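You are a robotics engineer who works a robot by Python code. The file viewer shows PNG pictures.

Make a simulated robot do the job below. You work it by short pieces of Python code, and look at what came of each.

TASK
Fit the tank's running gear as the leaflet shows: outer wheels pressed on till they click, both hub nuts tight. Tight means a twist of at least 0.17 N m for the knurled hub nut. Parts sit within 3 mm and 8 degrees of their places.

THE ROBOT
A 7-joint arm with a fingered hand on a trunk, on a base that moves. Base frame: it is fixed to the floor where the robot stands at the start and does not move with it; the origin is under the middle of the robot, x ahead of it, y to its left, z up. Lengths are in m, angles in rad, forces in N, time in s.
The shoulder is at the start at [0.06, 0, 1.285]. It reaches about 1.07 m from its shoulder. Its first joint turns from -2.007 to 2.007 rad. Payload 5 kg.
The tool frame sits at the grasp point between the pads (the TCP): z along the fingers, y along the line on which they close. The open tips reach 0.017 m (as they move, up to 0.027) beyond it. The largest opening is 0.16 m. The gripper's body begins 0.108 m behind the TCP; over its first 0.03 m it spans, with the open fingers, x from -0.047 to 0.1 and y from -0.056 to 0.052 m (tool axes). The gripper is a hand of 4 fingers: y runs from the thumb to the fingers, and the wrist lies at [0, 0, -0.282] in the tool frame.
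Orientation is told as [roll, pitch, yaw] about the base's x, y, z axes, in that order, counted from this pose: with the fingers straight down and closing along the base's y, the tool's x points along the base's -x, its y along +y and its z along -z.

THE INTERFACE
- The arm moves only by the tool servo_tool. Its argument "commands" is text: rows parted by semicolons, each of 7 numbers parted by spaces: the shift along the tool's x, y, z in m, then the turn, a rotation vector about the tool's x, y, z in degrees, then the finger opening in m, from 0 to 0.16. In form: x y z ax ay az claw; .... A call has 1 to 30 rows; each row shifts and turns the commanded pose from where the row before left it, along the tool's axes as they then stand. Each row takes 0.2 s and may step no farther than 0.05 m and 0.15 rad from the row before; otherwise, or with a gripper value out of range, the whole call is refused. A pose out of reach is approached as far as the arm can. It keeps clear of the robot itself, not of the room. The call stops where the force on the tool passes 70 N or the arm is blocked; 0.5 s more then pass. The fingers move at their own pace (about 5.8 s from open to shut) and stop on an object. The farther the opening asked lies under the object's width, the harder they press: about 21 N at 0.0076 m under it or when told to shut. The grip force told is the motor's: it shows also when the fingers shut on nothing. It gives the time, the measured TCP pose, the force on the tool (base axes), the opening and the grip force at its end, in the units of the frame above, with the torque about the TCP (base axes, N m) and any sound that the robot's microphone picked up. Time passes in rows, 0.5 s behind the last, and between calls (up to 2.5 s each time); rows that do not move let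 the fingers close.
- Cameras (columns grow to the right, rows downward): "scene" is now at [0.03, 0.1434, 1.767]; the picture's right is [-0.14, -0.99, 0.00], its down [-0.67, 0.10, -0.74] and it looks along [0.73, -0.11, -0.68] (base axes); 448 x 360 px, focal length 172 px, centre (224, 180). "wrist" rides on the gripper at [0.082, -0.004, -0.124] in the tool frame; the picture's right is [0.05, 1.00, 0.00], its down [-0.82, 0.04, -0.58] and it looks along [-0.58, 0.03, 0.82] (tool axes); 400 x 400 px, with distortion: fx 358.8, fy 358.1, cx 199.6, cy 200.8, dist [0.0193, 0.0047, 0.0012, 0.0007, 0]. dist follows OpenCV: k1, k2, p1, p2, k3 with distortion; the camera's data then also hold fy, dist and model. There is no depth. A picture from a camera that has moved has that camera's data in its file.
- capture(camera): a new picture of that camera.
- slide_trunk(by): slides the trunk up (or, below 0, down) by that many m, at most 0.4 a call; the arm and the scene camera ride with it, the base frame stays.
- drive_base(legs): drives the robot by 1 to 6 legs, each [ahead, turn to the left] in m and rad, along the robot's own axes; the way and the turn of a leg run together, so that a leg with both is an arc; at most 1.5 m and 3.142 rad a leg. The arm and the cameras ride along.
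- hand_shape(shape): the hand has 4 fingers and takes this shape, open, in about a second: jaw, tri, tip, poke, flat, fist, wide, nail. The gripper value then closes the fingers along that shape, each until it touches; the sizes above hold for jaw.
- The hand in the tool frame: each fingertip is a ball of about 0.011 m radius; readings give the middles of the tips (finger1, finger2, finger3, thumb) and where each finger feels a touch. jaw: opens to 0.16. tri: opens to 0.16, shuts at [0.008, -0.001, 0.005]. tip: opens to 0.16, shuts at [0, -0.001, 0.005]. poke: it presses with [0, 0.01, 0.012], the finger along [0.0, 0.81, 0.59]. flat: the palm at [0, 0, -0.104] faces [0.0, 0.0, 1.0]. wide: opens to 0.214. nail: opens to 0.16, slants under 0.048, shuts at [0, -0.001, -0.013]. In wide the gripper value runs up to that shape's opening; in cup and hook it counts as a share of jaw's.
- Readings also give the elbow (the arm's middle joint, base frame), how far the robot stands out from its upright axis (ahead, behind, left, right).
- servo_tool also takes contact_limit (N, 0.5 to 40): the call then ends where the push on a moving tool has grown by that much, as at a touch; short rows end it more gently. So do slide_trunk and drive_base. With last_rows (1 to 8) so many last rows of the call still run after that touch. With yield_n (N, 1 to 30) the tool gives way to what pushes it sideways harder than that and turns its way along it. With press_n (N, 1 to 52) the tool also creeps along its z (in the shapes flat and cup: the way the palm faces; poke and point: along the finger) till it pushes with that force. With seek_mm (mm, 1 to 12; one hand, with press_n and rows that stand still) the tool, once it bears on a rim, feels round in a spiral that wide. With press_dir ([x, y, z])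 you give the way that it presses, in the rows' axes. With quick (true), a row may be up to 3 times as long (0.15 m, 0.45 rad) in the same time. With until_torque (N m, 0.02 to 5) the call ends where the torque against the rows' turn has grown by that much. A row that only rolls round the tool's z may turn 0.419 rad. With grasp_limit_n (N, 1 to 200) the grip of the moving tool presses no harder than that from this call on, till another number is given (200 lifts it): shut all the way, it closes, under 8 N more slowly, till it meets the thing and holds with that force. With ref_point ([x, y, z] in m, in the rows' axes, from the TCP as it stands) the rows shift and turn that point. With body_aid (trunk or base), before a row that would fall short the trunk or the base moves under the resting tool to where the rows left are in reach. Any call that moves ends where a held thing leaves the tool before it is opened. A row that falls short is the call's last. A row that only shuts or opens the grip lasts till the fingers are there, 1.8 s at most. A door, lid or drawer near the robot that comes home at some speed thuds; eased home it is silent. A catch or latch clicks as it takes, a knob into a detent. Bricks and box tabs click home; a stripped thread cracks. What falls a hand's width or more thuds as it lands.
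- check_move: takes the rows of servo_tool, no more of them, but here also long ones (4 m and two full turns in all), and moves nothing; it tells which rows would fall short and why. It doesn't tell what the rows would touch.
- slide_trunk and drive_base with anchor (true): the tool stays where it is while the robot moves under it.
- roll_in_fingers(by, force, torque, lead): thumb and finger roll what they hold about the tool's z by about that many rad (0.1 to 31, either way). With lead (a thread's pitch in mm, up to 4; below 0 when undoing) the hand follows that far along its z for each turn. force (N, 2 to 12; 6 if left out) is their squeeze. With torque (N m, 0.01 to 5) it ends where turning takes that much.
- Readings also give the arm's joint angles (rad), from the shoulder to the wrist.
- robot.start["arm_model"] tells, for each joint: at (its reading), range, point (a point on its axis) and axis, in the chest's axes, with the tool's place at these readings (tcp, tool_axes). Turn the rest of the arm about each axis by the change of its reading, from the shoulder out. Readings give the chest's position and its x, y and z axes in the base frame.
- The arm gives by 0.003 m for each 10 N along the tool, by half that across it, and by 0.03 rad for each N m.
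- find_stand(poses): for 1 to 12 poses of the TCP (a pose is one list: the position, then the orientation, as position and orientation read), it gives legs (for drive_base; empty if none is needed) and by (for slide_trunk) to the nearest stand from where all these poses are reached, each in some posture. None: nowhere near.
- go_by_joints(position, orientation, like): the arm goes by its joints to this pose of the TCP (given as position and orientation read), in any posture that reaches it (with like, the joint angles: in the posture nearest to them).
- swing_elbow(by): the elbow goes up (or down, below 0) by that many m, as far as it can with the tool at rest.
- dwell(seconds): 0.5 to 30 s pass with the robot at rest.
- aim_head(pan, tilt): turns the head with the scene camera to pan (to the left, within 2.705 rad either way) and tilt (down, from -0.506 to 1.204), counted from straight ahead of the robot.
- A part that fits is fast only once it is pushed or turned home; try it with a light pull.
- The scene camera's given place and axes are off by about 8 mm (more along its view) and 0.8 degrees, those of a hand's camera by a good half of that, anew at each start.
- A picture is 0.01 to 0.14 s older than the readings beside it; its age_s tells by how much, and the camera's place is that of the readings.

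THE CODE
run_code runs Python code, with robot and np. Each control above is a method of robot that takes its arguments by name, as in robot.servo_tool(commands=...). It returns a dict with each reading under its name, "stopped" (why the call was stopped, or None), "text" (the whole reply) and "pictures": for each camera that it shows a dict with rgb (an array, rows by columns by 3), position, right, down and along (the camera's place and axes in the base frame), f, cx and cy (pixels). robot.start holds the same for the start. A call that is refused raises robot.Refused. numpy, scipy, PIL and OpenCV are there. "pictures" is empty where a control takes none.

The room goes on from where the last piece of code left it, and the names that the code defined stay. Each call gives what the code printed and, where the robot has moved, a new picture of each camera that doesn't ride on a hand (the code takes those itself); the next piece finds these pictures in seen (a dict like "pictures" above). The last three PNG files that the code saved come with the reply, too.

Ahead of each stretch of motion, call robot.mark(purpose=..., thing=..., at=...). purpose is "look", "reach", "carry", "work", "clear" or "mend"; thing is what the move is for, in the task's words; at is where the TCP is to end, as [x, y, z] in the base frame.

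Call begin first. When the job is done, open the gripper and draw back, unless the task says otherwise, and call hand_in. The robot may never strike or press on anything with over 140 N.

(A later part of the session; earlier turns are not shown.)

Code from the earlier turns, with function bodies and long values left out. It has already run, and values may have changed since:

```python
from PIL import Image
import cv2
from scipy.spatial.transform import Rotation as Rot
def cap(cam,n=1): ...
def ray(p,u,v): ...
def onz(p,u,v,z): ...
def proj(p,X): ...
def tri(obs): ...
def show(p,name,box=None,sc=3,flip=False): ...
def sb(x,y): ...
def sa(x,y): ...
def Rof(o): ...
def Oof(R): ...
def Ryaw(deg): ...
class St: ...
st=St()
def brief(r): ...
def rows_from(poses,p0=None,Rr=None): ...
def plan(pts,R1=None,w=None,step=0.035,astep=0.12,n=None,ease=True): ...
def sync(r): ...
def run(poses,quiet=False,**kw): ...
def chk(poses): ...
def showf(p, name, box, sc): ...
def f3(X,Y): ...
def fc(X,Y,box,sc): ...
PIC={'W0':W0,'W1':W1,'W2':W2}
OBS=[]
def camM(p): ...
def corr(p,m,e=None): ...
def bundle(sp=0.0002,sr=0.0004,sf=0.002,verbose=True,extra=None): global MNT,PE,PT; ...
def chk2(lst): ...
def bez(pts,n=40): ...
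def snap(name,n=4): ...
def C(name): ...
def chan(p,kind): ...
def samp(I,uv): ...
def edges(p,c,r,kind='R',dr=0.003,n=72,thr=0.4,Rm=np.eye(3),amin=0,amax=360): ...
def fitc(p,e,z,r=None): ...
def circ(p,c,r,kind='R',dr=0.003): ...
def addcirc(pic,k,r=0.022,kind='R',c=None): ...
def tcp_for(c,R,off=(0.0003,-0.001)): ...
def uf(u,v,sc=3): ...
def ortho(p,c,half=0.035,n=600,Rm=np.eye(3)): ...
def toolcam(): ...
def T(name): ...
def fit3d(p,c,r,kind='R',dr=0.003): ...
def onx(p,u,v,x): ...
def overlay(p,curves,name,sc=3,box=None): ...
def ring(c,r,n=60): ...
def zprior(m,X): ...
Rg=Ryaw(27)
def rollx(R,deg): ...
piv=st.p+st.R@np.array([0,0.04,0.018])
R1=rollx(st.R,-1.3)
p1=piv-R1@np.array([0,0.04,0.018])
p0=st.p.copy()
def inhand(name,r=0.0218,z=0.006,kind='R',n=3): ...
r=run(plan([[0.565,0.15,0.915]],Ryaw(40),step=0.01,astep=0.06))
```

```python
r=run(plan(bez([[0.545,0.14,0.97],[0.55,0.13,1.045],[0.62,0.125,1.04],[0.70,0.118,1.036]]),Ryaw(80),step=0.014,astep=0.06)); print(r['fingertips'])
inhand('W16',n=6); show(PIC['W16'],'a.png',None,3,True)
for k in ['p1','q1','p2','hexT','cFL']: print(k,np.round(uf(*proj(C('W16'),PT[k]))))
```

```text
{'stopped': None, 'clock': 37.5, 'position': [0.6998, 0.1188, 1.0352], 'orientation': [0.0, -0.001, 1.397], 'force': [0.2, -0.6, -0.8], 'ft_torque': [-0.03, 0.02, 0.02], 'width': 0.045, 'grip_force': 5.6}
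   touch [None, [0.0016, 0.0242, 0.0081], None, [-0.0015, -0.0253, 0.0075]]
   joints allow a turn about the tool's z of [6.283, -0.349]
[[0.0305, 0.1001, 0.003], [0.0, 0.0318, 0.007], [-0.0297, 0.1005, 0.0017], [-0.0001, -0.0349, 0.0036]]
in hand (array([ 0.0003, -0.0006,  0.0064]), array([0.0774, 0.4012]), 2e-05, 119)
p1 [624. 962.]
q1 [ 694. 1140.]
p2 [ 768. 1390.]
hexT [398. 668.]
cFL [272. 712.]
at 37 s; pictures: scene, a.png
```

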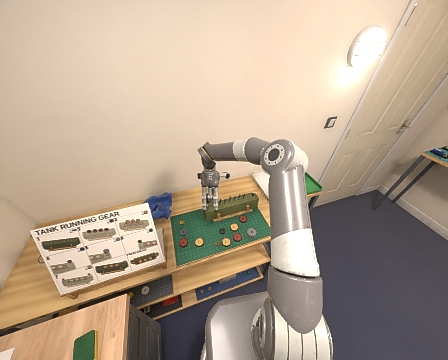

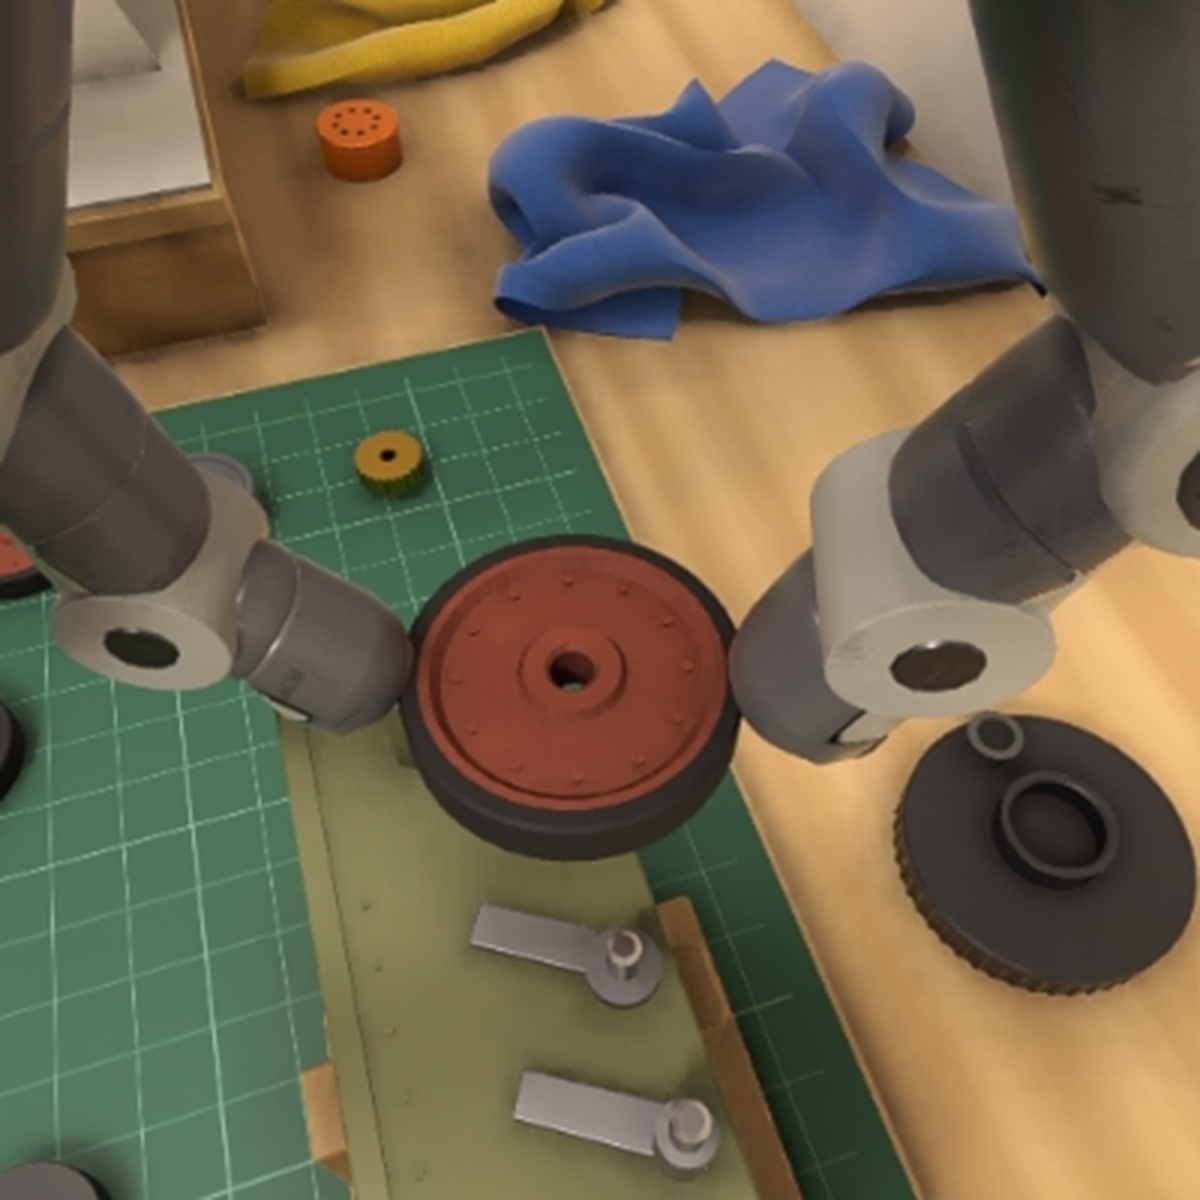

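```python
def zoom(name,box,sc,grid=10):
    im=np.array(Image.fromarray(PIC[name]['rgb']).rotate(180).crop(box).resize((int((box[2]-box[0])*sc),int((box[3]-box[1])*sc)),Image.BICUBIC))
    return im
B16=(150,290,250,400);B10=(290,290,400,400)
Image.fromarray(zoom('W16',B16,10)).save('a.png')
Image.fromarray(zoom('W10',B10,10)).save('b.png')
Image.fromarray(np.vstack([zoom('W1',(90,115,220,160),11),zoom('W1',(210,115,340,160),11),zoom('W2',(255,132,385,177),11)])).save('c.png')
```

```text
at 37 s; pictures: a.png, b.png, c.png
```

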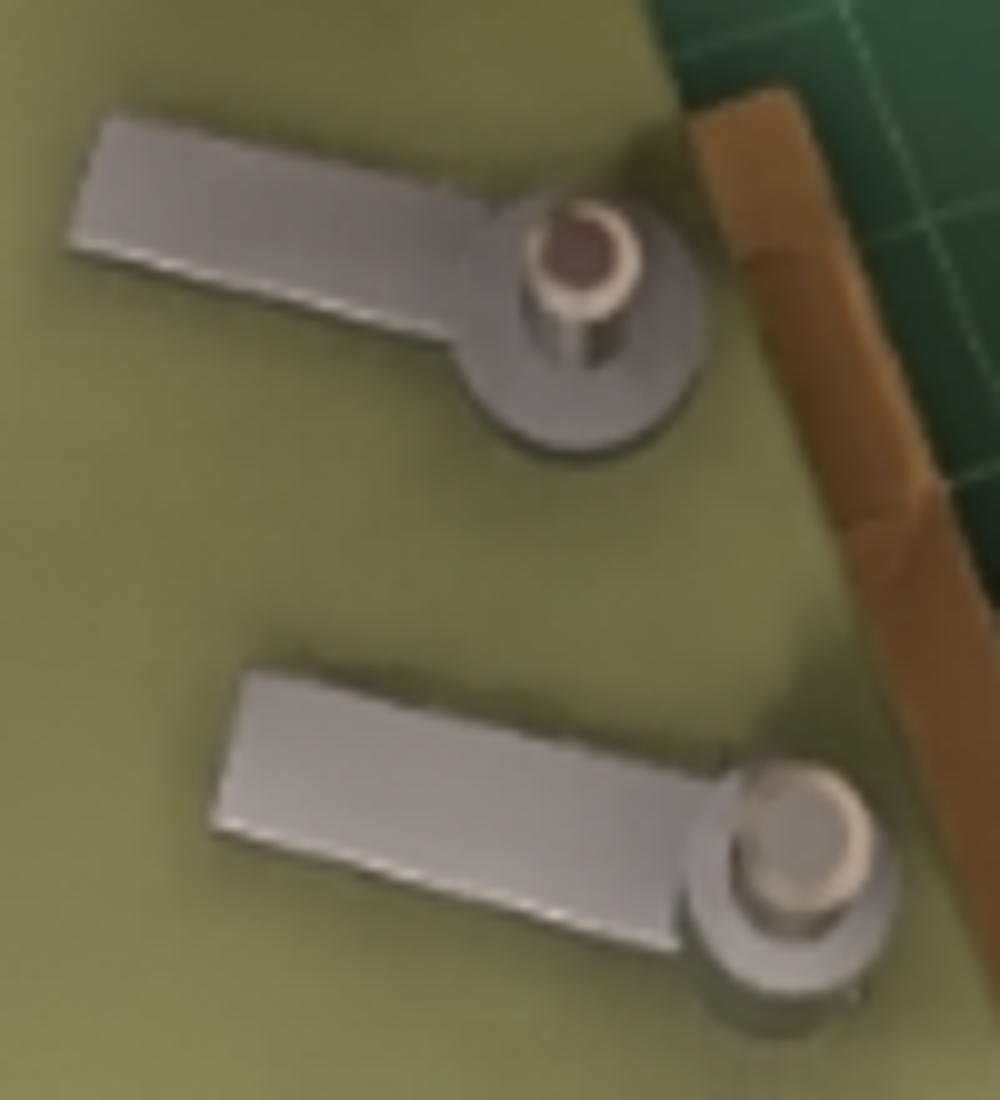

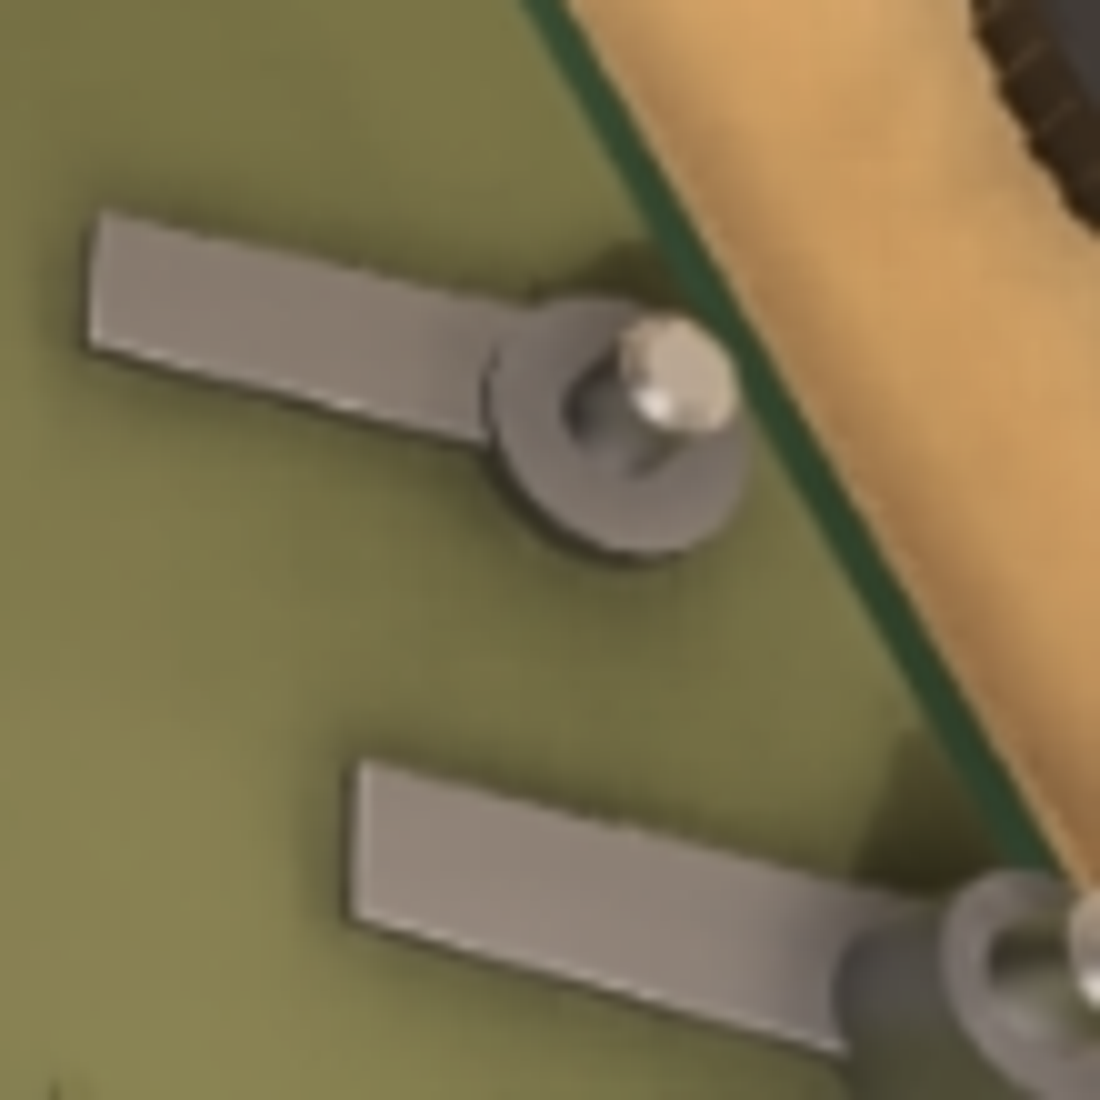

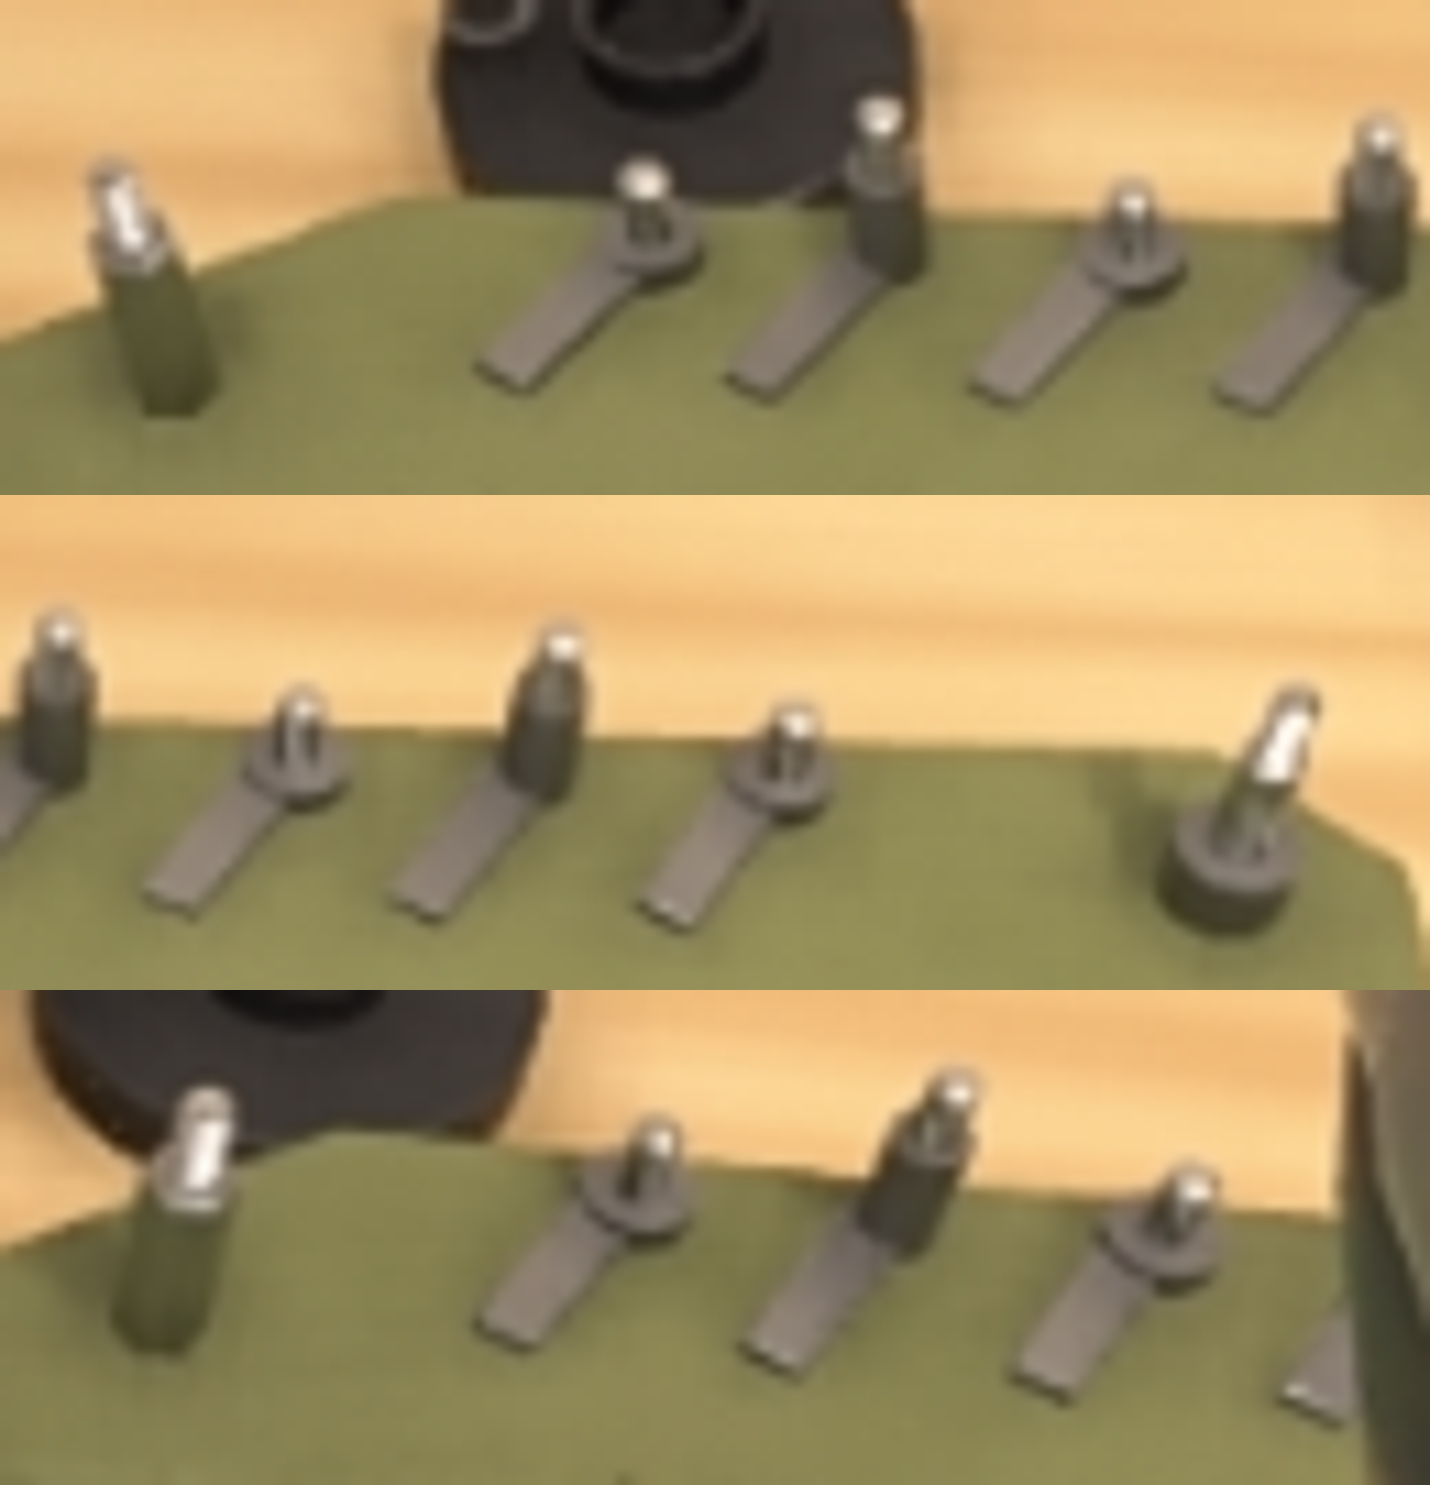

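```python
def setobs(pic,d,box,sc,sig=0.4,dy=0):
    for k,v in d.items():
        OBS[:]=[o for o in OBS if not(o[0]==pic and o[1]==k)]; OBS.append((pic,k,*fc(v[0],v[1]-dy,box,sc),sig))
setobs('W16',dict(p1=(582,253),c1=(578,320),q1=(805,838),s1=(793,882),a1a=(107,113),a1b=(68,246),a2a=(251,668),a2b=(211,826)),B16,10)
setobs('W10',dict(p1=(681,371),c1=(622,425),a1a=(101,208),a1b=(89,345),a2a=(360,759),a2b=(354,917)),B10,10)
setobs('W1',dict(hexT=(112,175),p1=(643,177),c1=(651,240),q1=(879,113),s1=(883,170),p2=(1132,196),c2=(1134,255),q2=(1380,130),a1a=(478,364),a1b=(527,385),a2a=(726,373),a2b=(772,394)),(90,115),11,0.5)
setobs('W1',dict(p3=(303,703),c3=(298,764),q3=(564,639),p4=(795,718),c4=(782,776),idT=(1298,700),idC=(1236,845)),(210,115),11,0.5,495)
setobs('W2',dict(hexT=(208,1105),p1=(657,1134),c1=(637,1194),q1=(958,1086),p2=(1193,1184),c2=(1163,1238),a1a=(477,1320),a1b=(530,1341),a2a=(745,1344),a2b=(799,1367)),(255,132),11,0.5,990)
setobs('W16',dict(nutA=(388,455),matBL=(543,330)),(0,0),3,0.5)
OBS[:]=[o if not(o[0]=='W0' and o[1] in('idT','p4','q3')) else (*o[:4],1.5) for o in OBS]
def priors(m,X):
    r=[(X[k][2]-0.8725)/0.0005 for k in('r1','r2','r3','r4','t1','t2','t3') if k in X]
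    for a,b in [('p1','c1'),('p2','c2'),('p3','c3'),('p4','c4'),('q1','s1'),('q2','s2'),('q3','s3'),('idT','idC')]:
        if a in X and b in X: r+=list((X[a][:2]-X[b][:2])/0.0001)
    for grp in (['p1','p2','p3','p4'],['c1','c2','c3','c4'],['q1','q2','q3'],['s1','s2','s3'],[k for k in X if k[0]=='a' and len(k)==3]):
        z=[X[k][2] for k in grp if k in X]; r+=list((np.array(z)-np.mean(z))/0.0002)
    return np.array(r)
bundle(sp=0.0007,sr=0.001,extra=priors)
```

```text
cost 64.60243150949955 dof 132 
mount [-0.0042  0.0017  0.     -0.0026 -0.0037  0.0094  0.    ] 
sd [0.0011 0.001  0.001  0.0021 0.0024 0.0024 0.0017]
gear [ 0.5252 -0.0878  0.8787] [0.0014 0.0012 0.0023]
idT [ 0.73   -0.1432  0.9917] [0.0037 0.0017 0.0032]
p4 [ 0.7362 -0.0873  0.9712] [0.0016 0.0016 0.0008]
q3 [ 0.7312 -0.0572  0.9832] [0.0016 0.0015 0.001 ]
matFR [ 0.5022 -0.2167  0.8595] [0.0017 0.0013 0.0024]
cFR [ 0.7061 -0.1758  0.9482] [0.0023 0.0016 0.0021]
sp [0.5635 0.0766 0.8709] [0.0014 0.0011 0.0022]
nutB [0.4886 0.1136 0.8744] [0.0009 0.0008 0.0007]
cFL [0.6381 0.1625 0.9557] [0.001  0.0011 0.001 ]
blk [0.6474 0.0957 0.9241] [0.0018 0.0012 0.002 ]
idler [0.5852 0.2975 0.8777] [0.001  0.0011 0.0006]
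nutA [0.6516 0.3106 0.875 ] [0.0011 0.0012 0.0007]
matBL [0.7141 0.385  0.8619] [0.0013 0.0017 0.0013]
r4 [ 0.6262 -0.0624  0.8724] [0.0012 0.0012 0.0005]
t1 [0.5126 0.2133 0.8724] [0.0008 0.0008 0.0003]
r2 [0.55   0.1499 0.8725] [0.0009 0.0009 0.0004]
t3 [0.5764 0.0026 0.8725] [0.001  0.0011 0.0005]
t2 [0.4914 0.0634 0.8725] [0.0009 0.0009 0.0004]
r3 [ 0.5112 -0.0019  0.8724] [0.001  0.001  0.0004]
r1 [0.5236 0.2974 0.8727] [0.0009 0.0009 0.0004]
p1 [0.7044 0.0958 0.9712] [0.001  0.0012 0.0008]
c1 [0.7044 0.0957 0.9609] [0.001  0.0012 0.0008]
q1 [0.7098 0.0652 0.9832] [0.0011 0.0013 0.001 ]
s1 [0.7098 0.0652 0.9734] [0.0011 0.0013 0.0012]
a1a [0.6795 0.1113 0.9594] [0.001  0.0012 0.0007]
a1b [0.6768 0.1039 0.9594] [0.001  0.0012 0.0007]
a2a [0.6849 0.0808 0.9594] [0.001  0.0012 0.0007]
a2b [0.6822 0.0736 0.9594] [0.001  0.0012 0.0007]
hexT [0.6688 0.1471 0.9944] [0.0018 0.0013 0.0017]
p2 [0.7146 0.0345 0.9712] [0.0012 0.0013 0.0008]
c2 [0.7146 0.0345 0.9609] [0.0012 0.0013 0.0009]
W0 [ 0.0004  0.0003  0.0005  0.0006 -0.0007 -0.    ] rms 0.57 [('q3', [0.2, 1.3])]
W1 [ 0.0001 -0.0002 -0.0014 -0.0007  0.0003  0.    ] rms 0.14 []
W10 [-0.0001 -0.0001  0.0002 -0.0002 -0.      0.0004] rms 0.41 [('cFL', [-0.1, 1.8])]
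W16 [-0.0003 -0.0012  0.0004  0.0002  0.0002  0.0001] rms 0.19 []
W2 [-0.0007 -0.0004  0.0004 -0.0003  0.0002 -0.0005] rms 0.29 []
W4 [ 0.0004  0.0003  0.0005  0.0006 -0.0001  0.0001] rms 0.24 []
W5 [ 0.0002  0.0012 -0.0005 -0.      0.0002  0.0001] rms 0.17 []
W6 [-0.      0.0001 -0.0004 -0.0004  0.     -0.0004] rms 0.11 []
at 37 s; pictures: none, as the robot has not moved
```

```python
def t2w(name,X):
    t=T(name); c=C(name); return c['position']+camM(c)@(camM(t).T@(np.array(X)-t['position']))
h=fit3d(T('W16'),[0,-0.001,0.006],0.0218); print(h)
wc=t2w('W16',h[0]); print(wc, st.p)
dl=PT['p1']+[0,0,0.012+0.004]-wc; tgt=st.p+dl; print(dl,tgt)
r=run(plan(bez([tgt+[0,0,0.035],tgt+[0,0,0.025],tgt]),step=0.009))
inhand('W17',n=6); show(PIC['W17'],'a.png',None,3,True)
print(t2w('W17',h[0]))
overlay(C('W17'),[[PT[k]] for k in ['q1','s1','p2','c2','a2a','a2b','hexT','a1b']],'b.png',7,(90,240,310,400))
```

```text
(array([ 0.0009, -0.0005,  0.0058]), array([0.1336, 0.1844]), 5e-05, 119)
[0.6993 0.118  1.0294] [0.7   0.118 1.036]
[ 0.0051 -0.0223 -0.0421] [0.7051 0.0957 0.9939]
{'stopped': None, 'clock': 39.1, 'position': [0.7037, 0.096, 0.9941], 'orientation': [-0.002, -0.001, 1.395], 'force': [0.3, 0.2, -0.4], 'ft_torque': [0.03, -0.03, 0.05], 'width': 0.045, 'grip_force': 5.3}
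   touch [None, [0.0004, 0.0242, 0.0071], None, [-0.0017, -0.0248, 0.0084]]
   joints allow a turn about the tool's z of [6.283, -0.349]
in hand (array([ 0.0009, -0.0005,  0.0057]), array([0.1299, 0.2114]), 5e-05, 120)
[0.7045 0.0964 0.9867]
at 39 s; pictures: scene, a.png, b.png
```

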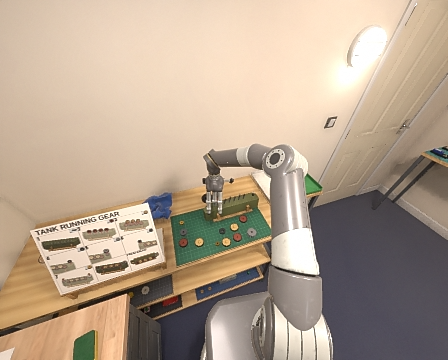

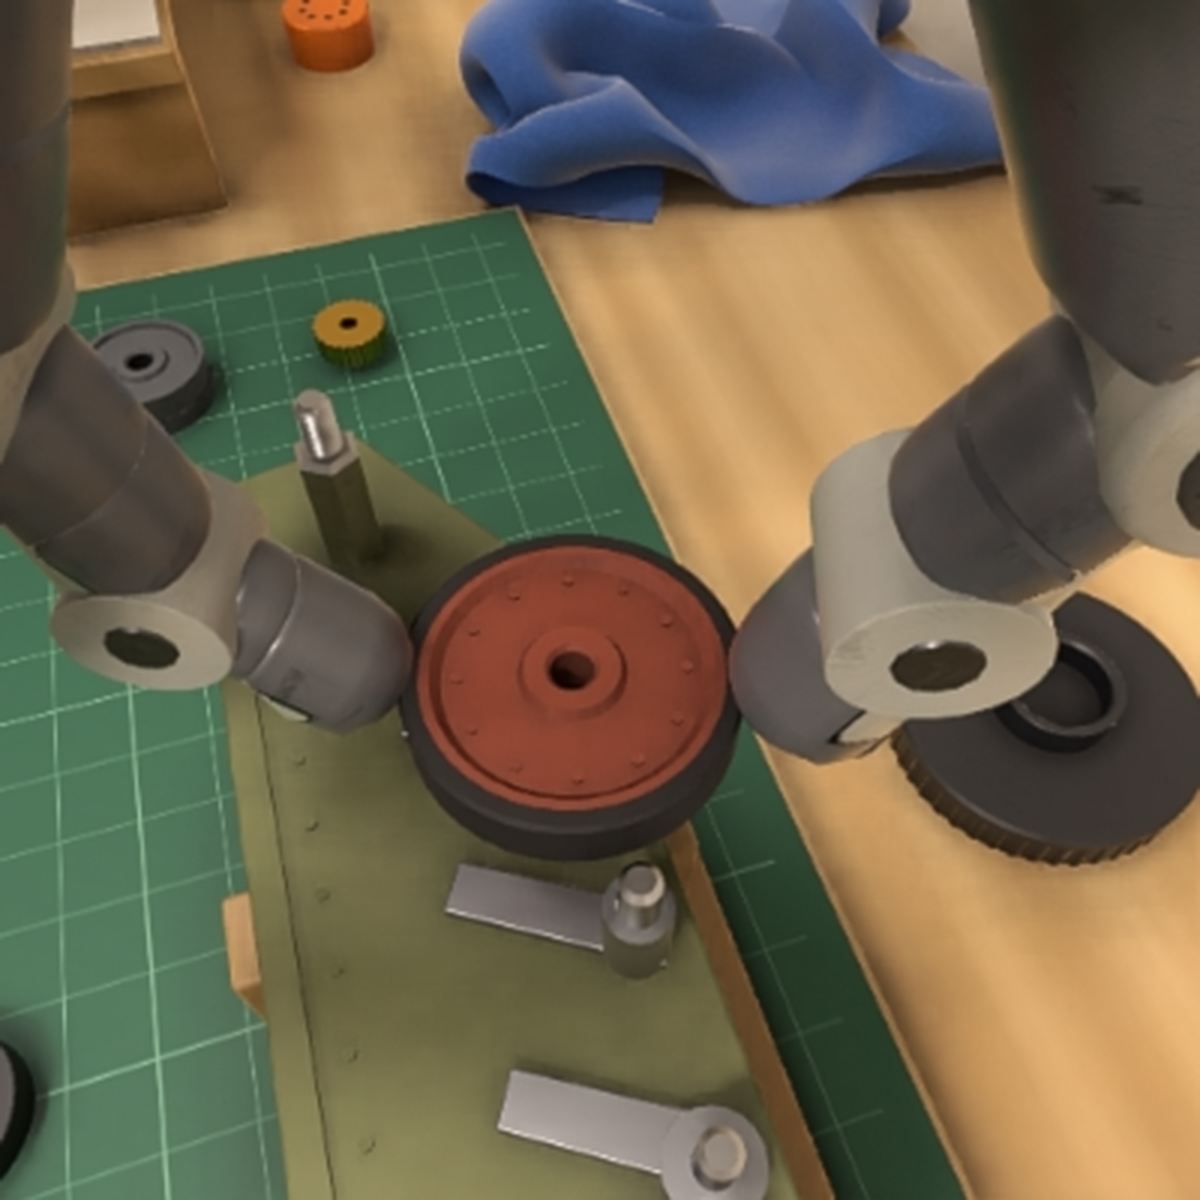

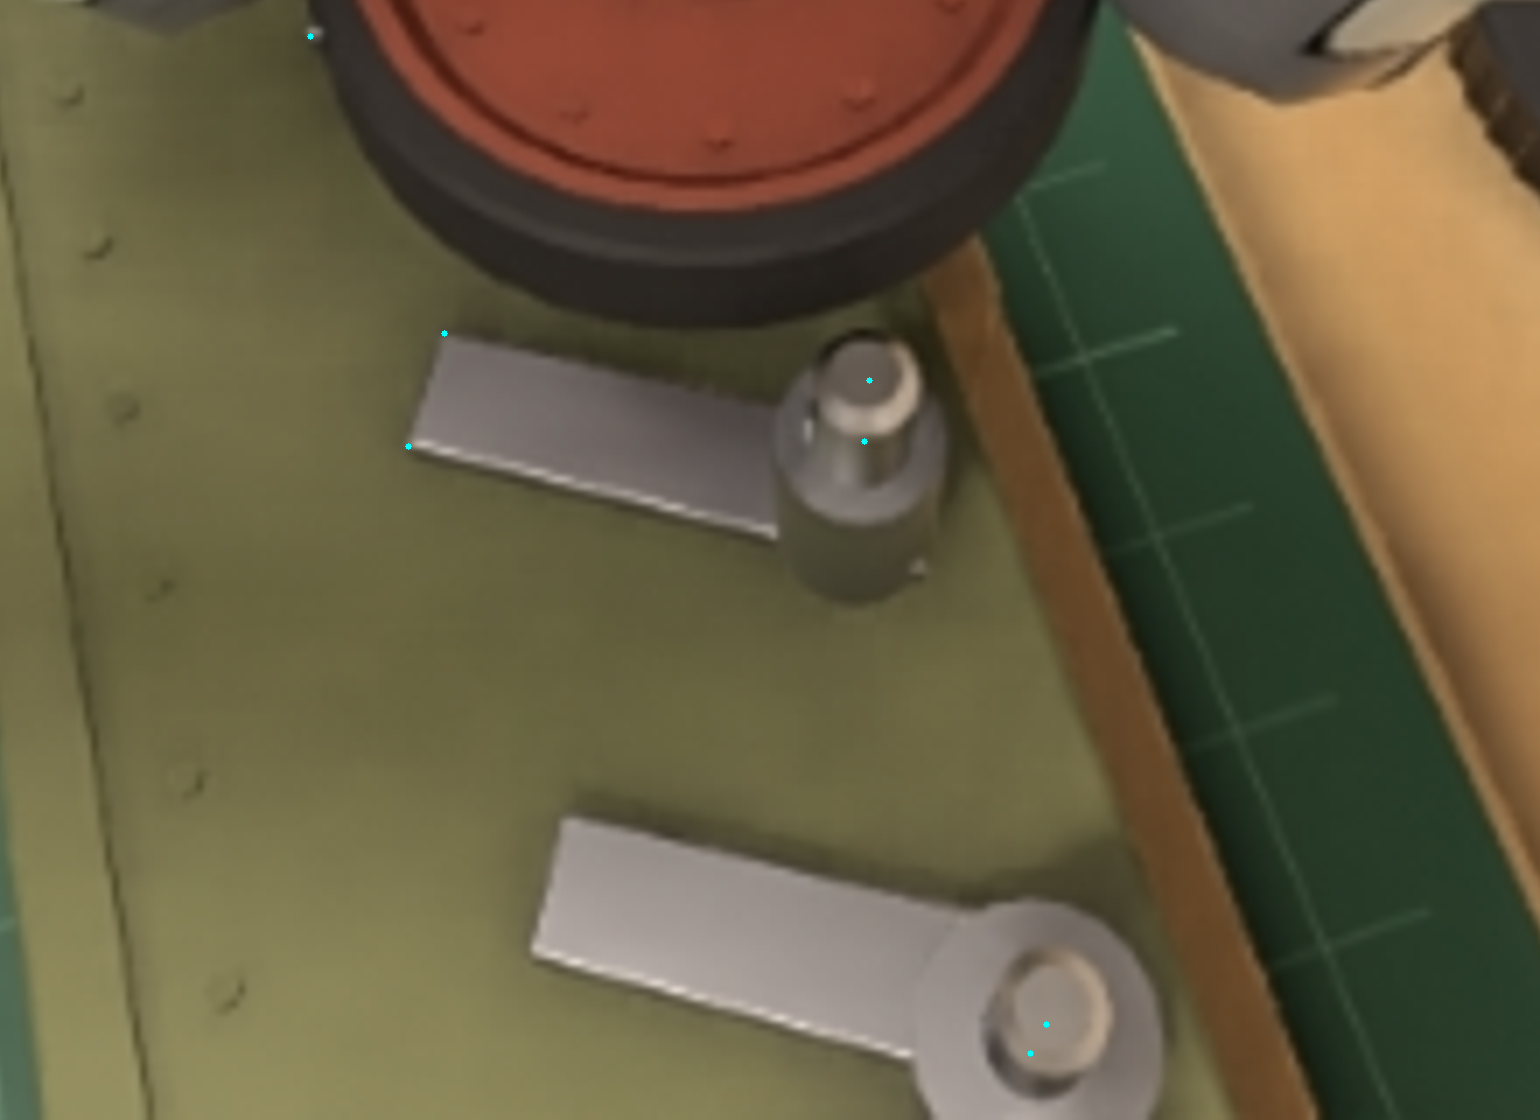

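```python
setobs('W17',dict(q1=(868,374),s1=(861,440),p2=(1056,1010),c2=(1038,1036),a2a=(446,332),a2b=(409,447),a3a=(565,816),a3b=(531,953)),(90,240),7)
setobs('W17',dict(hexT=(311,403),nutA=(349,323),matBL=(517,208),idler=(139,361)),(0,0),3,0.5)
setobs('W1',dict(a3a=(972,380),a3b=(1019,400),a4a=(1217,388),a4b=(1265,407)),(90,115),11,0.5)
setobs('W2',dict(a3a=(1016,1368),a3b=(1071,1391)),(255,132),11,0.5,990)
bundle(sp=0.0007,sr=0.001,extra=priors,verbose=False)
h=fit3d(T('W17'),[0,-0.001,0.006],0.0218); wc=t2w('W17',h[0]); dl=PT['p1']-wc; print(MNT,h,wc,dl)
for k in ['p1','q1','p2','hexT','c1']: print(k,PT[k])
assert np.abs(dl[:2]).max()<0.0015
zs=st.p[2]+(PT['c1'][2]+0.012-wc[2]); print('seat z',zs)
xy=st.p[:2]+dl[:2]
r=run([(np.r_[xy,z],st.R,0.0) for z in np.linspace(st.p[2]-0.001,zs+0.0005,8)],contact_limit=2.5)
inhand('W18'); show(PIC['W18'],'a.png',None,2,True)
```

```text
[-0.0043  0.0019 -0.0001 -0.0026 -0.0029  0.009   0.0003] (array([ 0.0007, -0.0005,  0.0056]), array([0.0871, 0.1579]), 3e-05, 120) [0.7045 0.0963 0.9874] [-0.0001 -0.0002 -0.0163]
p1 [0.7045 0.0961 0.971 ]
q1 [0.7098 0.0655 0.9834]
p2 [0.7153 0.0351 0.9709]
hexT [0.6686 0.1473 0.9944]
c1 [0.7045 0.0961 0.9607]
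seat z 0.9791978139645758
{'stopped': None, 'clock': 41.0, 'position': [0.7053, 0.0962, 0.9792], 'orientation': [-0.002, -0.001, 1.395], 'force': [-0.3, -0.4, 1.1], 'ft_torque': [0.03, 0.03, 0.0], 'width': 0.045, 'grip_force': 5.3}
   touch [None, [0.0008, 0.0235, 0.0072], None, [-0.0022, -0.025, 0.0075]]
   joints allow a turn about the tool's z of [6.283, -0.349]
in hand (array([ 0.0008, -0.0004,  0.0056]), array([0.0784, 0.3201]), 4e-05, 119)
at 41 s; pictures: scene, a.png
```

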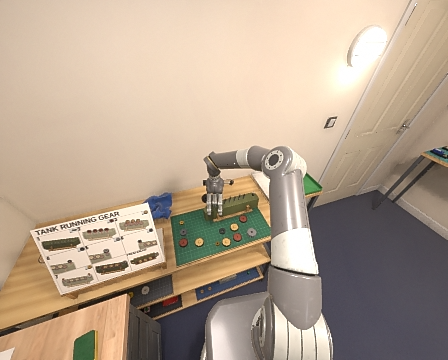

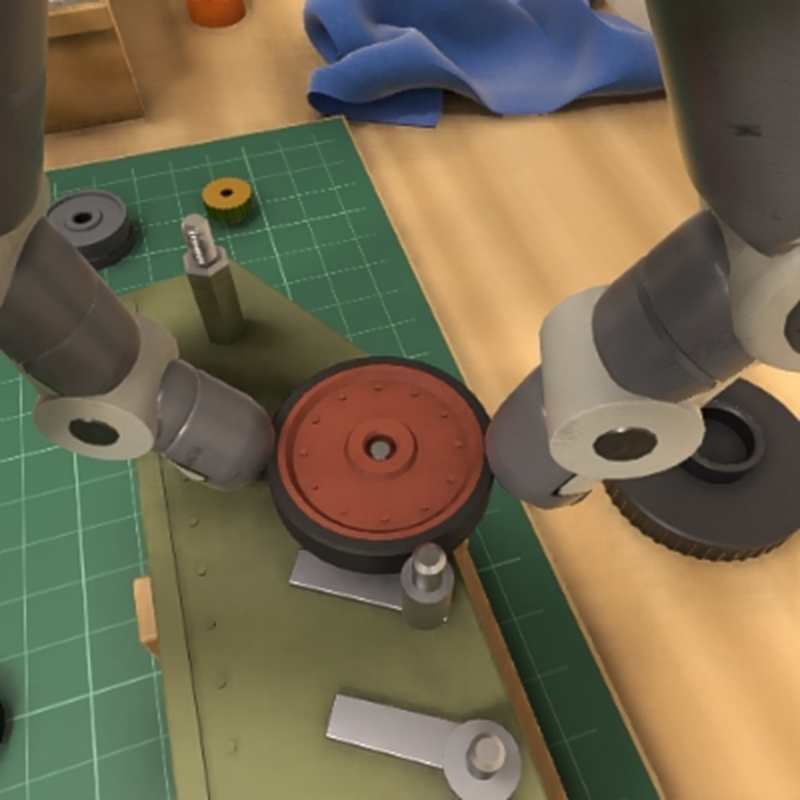

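```python
p0=st.p-[0,0,0.0007]
robot.mark(purpose='clear',thing='inner (red) road wheel',at=(p0+[0,0,0.05]).tolist())
r=run([(p0,st.R,0.0),(p0,st.R,0.059)]+[(p0+[0,0,z],st.R,0.059) for z in (0.006,0.025,0.05)])
snap('W19'); show(PIC['W19'],'a.png',None,2,True)
print(fit3d(C('W19'),PT['c1']+[0,0,0.012],0.0218), r['fingertips'])
S=cap('scene',3); wp=st.p+[0,0,0.282]
im=np.array(Image.fromarray(S['rgb']).resize((448*8,360*8),Image.BICUBIC))
for X in [wp+[0,d,0] for d in (0,0.05,0.1)]+[wp+[0,d,-0.14] for d in (0,0.05,0.1)]:
    u,v=proj(S,X); cv2.circle(im,(int(u*8),int(v*8)),4,(255,0,0),-1)
Image.fromarray(im).crop((160*8,120*8,290*8,230*8)).save('b.png')
```

```text
{'stopped': None, 'clock': 43.3, 'position': [0.7044, 0.0955, 1.0292], 'orientation': [-0.002, -0.001, 1.395], 'force': [-0.1, 0.0, -0.3], 'ft_torque': [-0.01, 0.0, 0.02], 'width': 0.058, 'grip_force': 0.1}
   joints allow a turn about the tool's z of [6.283, -0.349]
(array([0.7055, 0.0965, 0.9742]), array([-0.0277, -0.1798]), 5e-05, 120) [[0.0299, 0.1253, -0.0146], [-0.0004, 0.0396, 0.006], [-0.0305, 0.1244, -0.0148], [-0.0003, -0.0423, 0.0032]]
at 43 s; pictures: scene, a.png, b.png
```

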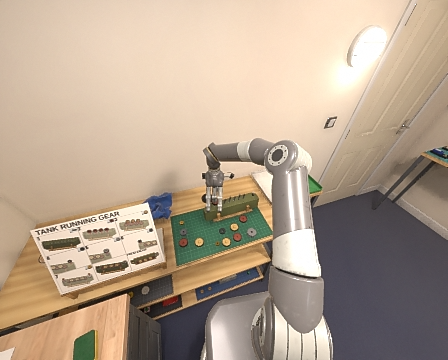

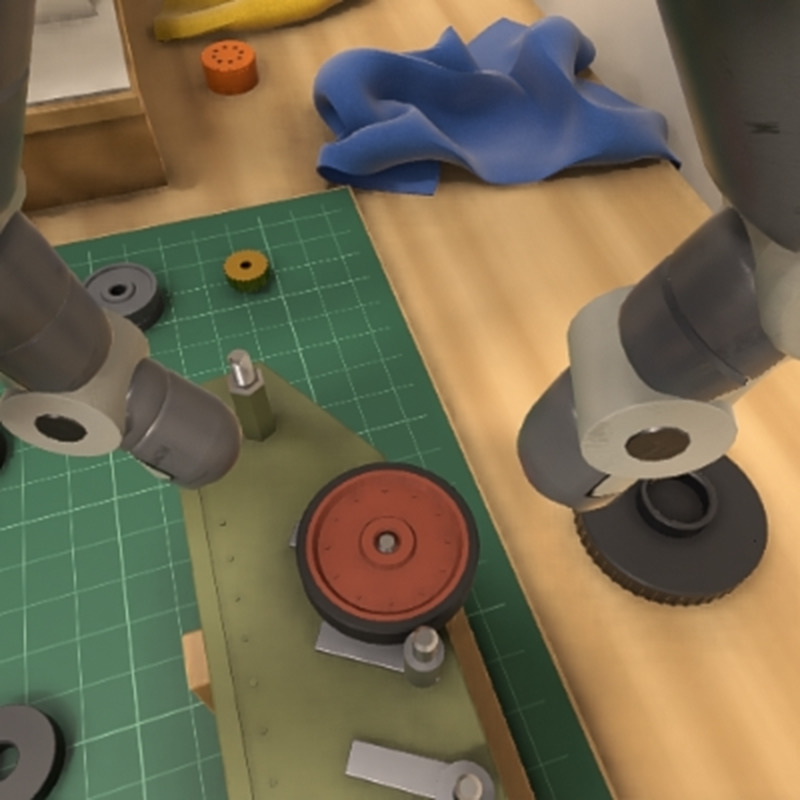

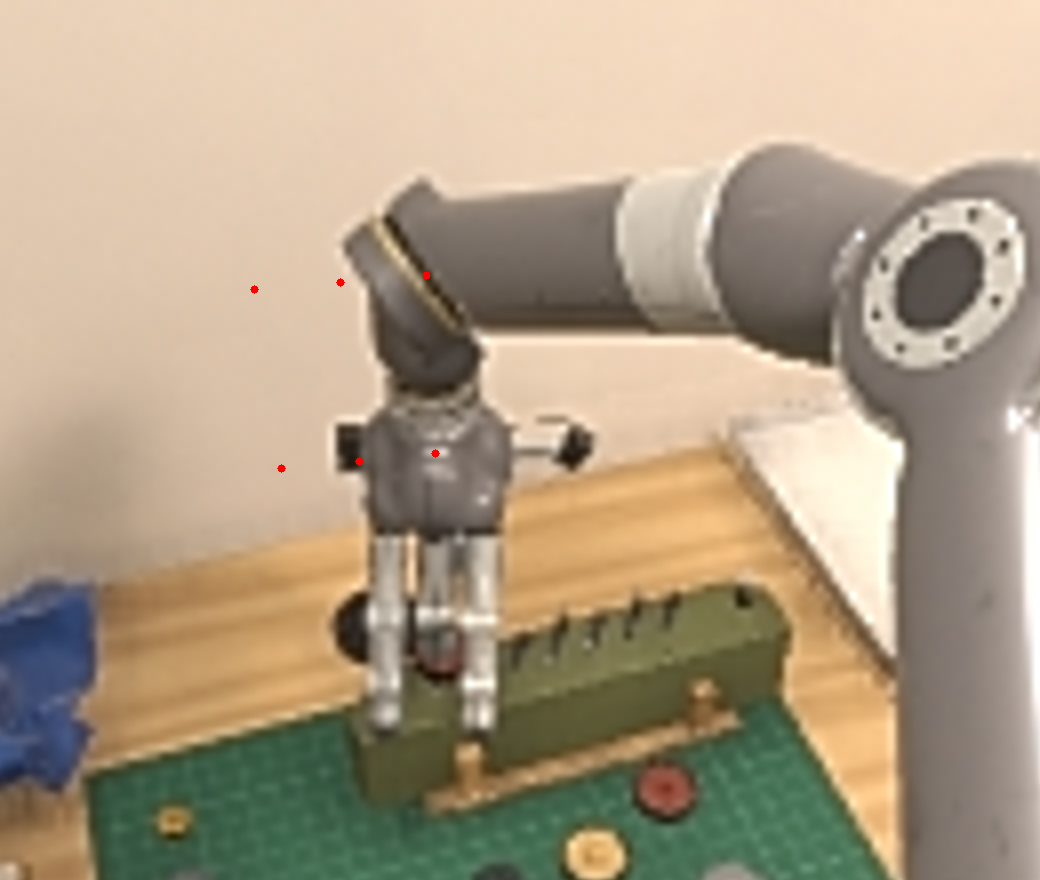

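```python
def nudge(g=0.3):
    r=st.last; st.p=st.p+g*(np.array(r['position'])-st.p)
    dR=Rot.from_matrix(Rof(r['orientation'])@st.R.T).as_rotvec(); st.R=Rot.from_rotvec(g*dR).as_matrix()@st.R
def approach(c,yaw,w,thing,zh=0.915,zt=1.05,via=None,step=0.03):
    Rg=Ryaw(yaw); g=tcp_for(c,Rg,(0,-0.0007))
    robot.mark(purpose='reach',thing=thing,at=[float(g[0]),float(g[1]),0.879])
    via=via or [[g[0],g[1],zt+0.01],[g[0],g[1],zt]]
    r=run(plan(bez(via+[[g[0],g[1],zh]]),Rg,w=w,step=step,astep=0.11)); nudge(); return r
approach(PT['r1'],130,0.059,'inner (red) road wheel',via=[[0.56,0.2,1.06],[0.5236,0.2974,1.03]])
f=inhand('W20',z=0.043); show(PIC['W20'],'a.png',None,2,True)
```

```text
{'stopped': None, 'clock': 46.2, 'position': [0.5215, 0.2974, 0.9143], 'orientation': [0.001, 0.002, 2.267], 'force': [0.3, 0.0, -0.2], 'ft_torque': [-0.05, -0.06, -0.04], 'width': 0.0581, 'grip_force': 0.0}
   joints allow a turn about the tool's z of [6.283, -0.175]
in hand (array([ 0.002 , -0.0021,  0.04  ]), array([0.3708, 0.481 ]), 5e-05, 120)
at 46 s; pictures: scene, a.png
```

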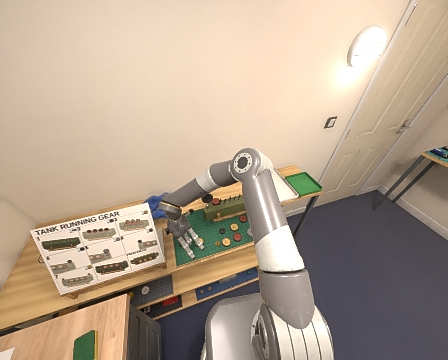

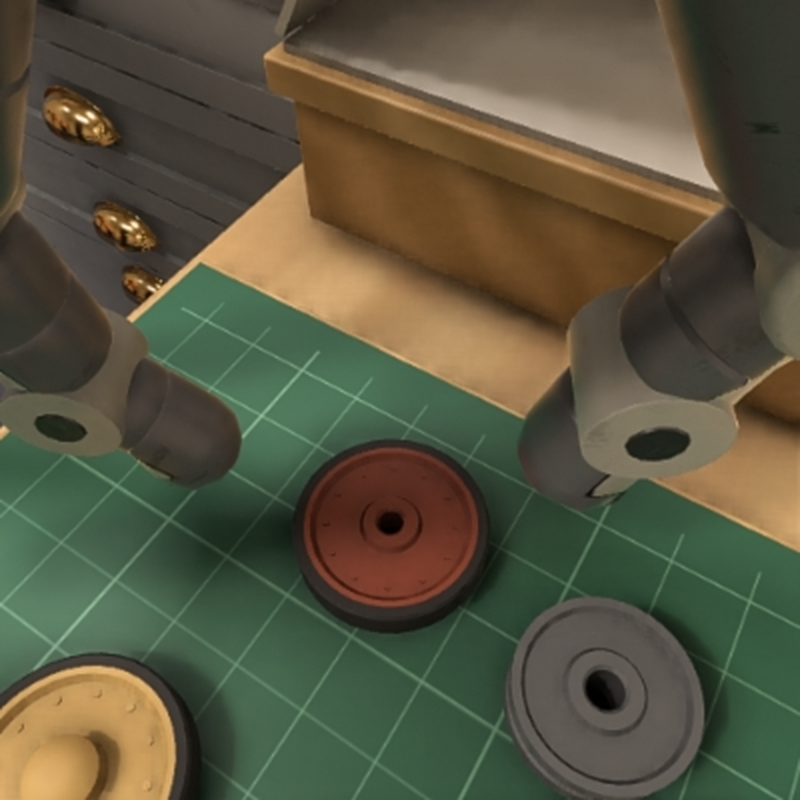

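```python
def grab(f,ztop=0.0056,off=(0.0004,-0.0007),force=5,lift=(0.004,0.011,0.02,0.031)):
    d=np.array(f)-[off[0],off[1],ztop+0.0012]; tg=st.p+st.R@d; w=st.w
    run(plan(bez([tg+[0,0,0.02],tg]),step=0.012),quiet=True)
    r=run([(st.p,st.R,w)]*3+[(st.p,st.R,0.0)]*2,press_n=3,grasp_limit_n=force)
    st.p[2]=r['position'][2]-0.0009; p0=st.p.copy()
    r=run([(p0+[0,0,z],st.R,0.0) for z in lift]); print(r['fingertips']); nudge()
grab(f[0])
h=inhand('W21'); show(PIC['W21'],'a.png',None,2,True)
```

```text
{'stopped': None, 'clock': 49.5, 'position': [0.5239, 0.2974, 0.8778], 'orientation': [0.0, 0.002, 2.267], 'force': [-0.1, -0.4, 2.7], 'ft_torque': [0.04, -0.01, 0.0], 'width': 0.0462, 'grip_force': 4.6}
   mean force [-0.11, -0.17, 2.01]
   touch [None, [-0.0029, 0.0264, 0.009], None, [-0.0024, -0.0287, 0.0099]]
   joints allow a turn about the tool's z of [6.283, -0.175]
{'stopped': None, 'clock': 50.7, 'position': [0.5232, 0.2969, 0.9081], 'orientation': [0.001, 0.002, 2.267], 'force': [-0.4, -0.9, -1.0], 'ft_torque': [0.01, -0.01, 0.0], 'width': 0.0462, 'grip_force': 5.1}
   touch [None, [-0.0028, 0.0253, 0.0069], None, [-0.002, -0.0251, 0.0078]]
   joints allow a turn about the tool's z of [6.283, -0.175]
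[[0.03, 0.0989, 0.0021], [0.0003, 0.033, 0.0059], [-0.0299, 0.101, 0.0024], [0.0002, -0.0349, 0.0035]]
in hand (array([-0.0001,  0.0001,  0.0053]), array([0.3168, 0.0051]), 3e-05, 120)
at 51 s; pictures: scene, a.png
```

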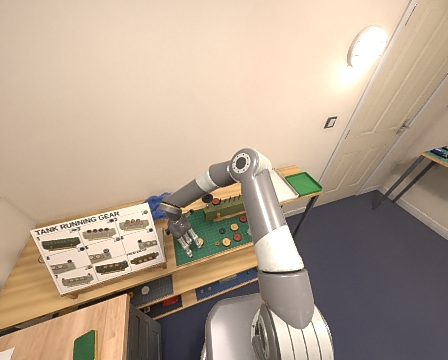

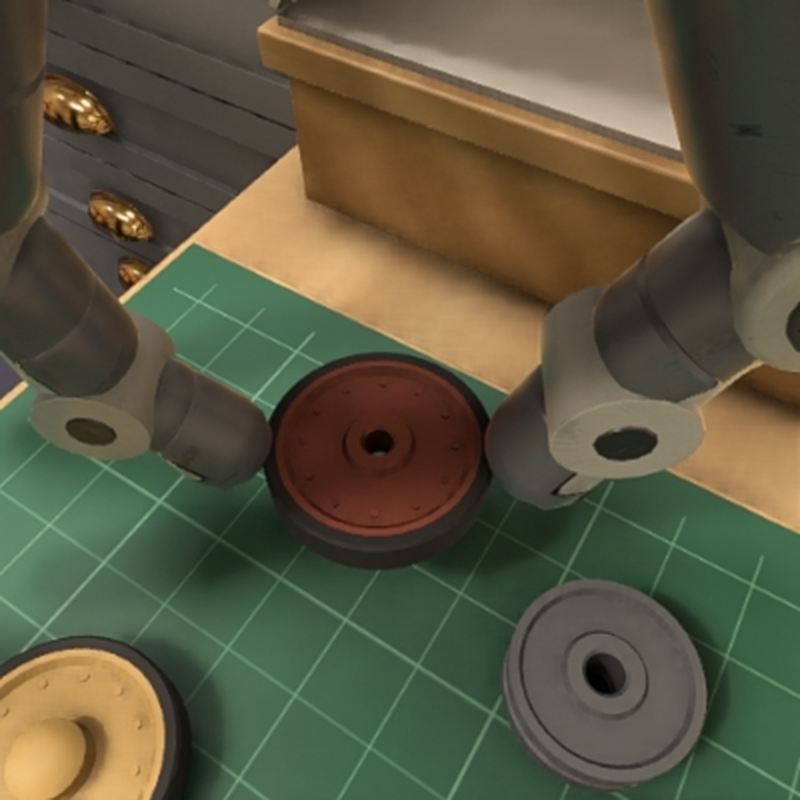

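```python
HU=(PT['p4']-PT['p1']); HU[2]=0; HU/=np.linalg.norm(HU); HV=np.array([-HU[1],HU[0],0]); print(HU,HV)
def clearance(poses,rad=0.025):
    # lowest points of the hand and part against the hull top and the posts
    out=[]
    for p,R,w in poses:
        hw=max(w/2,rad)+0.011
        pts=[((0,0,0.019),rad),((0,hw,0.019),0.012),((0,-hw,0.019),0.014),((0,-hw-0.028,-0.044),0.018),((0.03,0.1,0.016),0.012),((-0.03,0.1,0.016),0.012)]
        m=9
        for q,r in pts:
            X=p+R@np.array(q); d=X-PT['cFL']; u,v=d@HU,d@HV
            dh=np.hypot(max(0,-u,u-0.347),max(0,-v,v-0.064))-r
            m=min(m,max(dh,X[2]-0.958))
            for k in ('hexT','idT'): m=min(m,max(np.linalg.norm((X-PT[k])[:2])-r-0.006,X[2]-0.995))
            d=X-PT['p1']; u,v=d@HU,d@HV
            m=min(m,max(np.hypot(max(0,-u,u-0.186),v)-r-0.025,X[2]-ZROW))
        out.append(m)
    return np.round(np.array(out)*1000).astype(int)
ZROW=0.984
def carry(hc,top,yaw,thing,via,step=0.018,go=True,rad=0.025):
    Rg=Ryaw(yaw); tg=np.array(top)-Rg@np.array(hc)
    ps=plan(bez(via+[np.r_[tg[:2],tg[2]+0.06],tg+[0,0,0.04],tg]),Rg,step=step,astep=0.07)
    cl=clearance(ps,rad); print(len(ps),cl); assert cl[:-2].min()>8
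    if go:
        robot.mark(purpose='carry',thing=thing,at=(tg-[0,0,0.014]).tolist())
        r=run(ps); nudge(); return r
carry(h[0],PT['p2']+[0,0,0.016],80,'inner (red) road wheel',[[0.525,0.27,0.99],[0.56,0.12,1.06]])
h=inhand('W22',n=6); print(t2w('W22',h[0])-PT['p2'])
overlay(C('W22'),[[PT[k]] for k in PT],'a.png',3)
Image.fromarray(zoom('W22',(90,240,310,400),7)).save('b.png')
```

```text
[ 0.1728 -0.985   0.    ] [0.985  0.1728 0.    ]
23 [147 140 133 123 113  99  81  68  48  35  36  17  16  20  24  32  35  34
  31  25  16   3 -11]
{'stopped': None, 'clock': 55.8, 'position': [0.7161, 0.0342, 0.992], 'orientation': [0.003, 0.004, 1.395], 'force': [-0.4, 0.2, 0.0], 'ft_torque': [0.02, 0.03, 0.02], 'width': 0.0462, 'grip_force': 5.4}
   touch [None, [-0.0026, 0.025, 0.0075], None, [-0.0011, -0.0248, 0.0068]]
   joints allow a turn about the tool's z of [6.283, -0.175]
in hand (array([-0.0001,  0.0001,  0.0053]), array([0.3955, 0.0206]), 4e-05, 120)
[ 0.0008 -0.001   0.015 ]
at 56 s; pictures: scene, a.png, b.png
```

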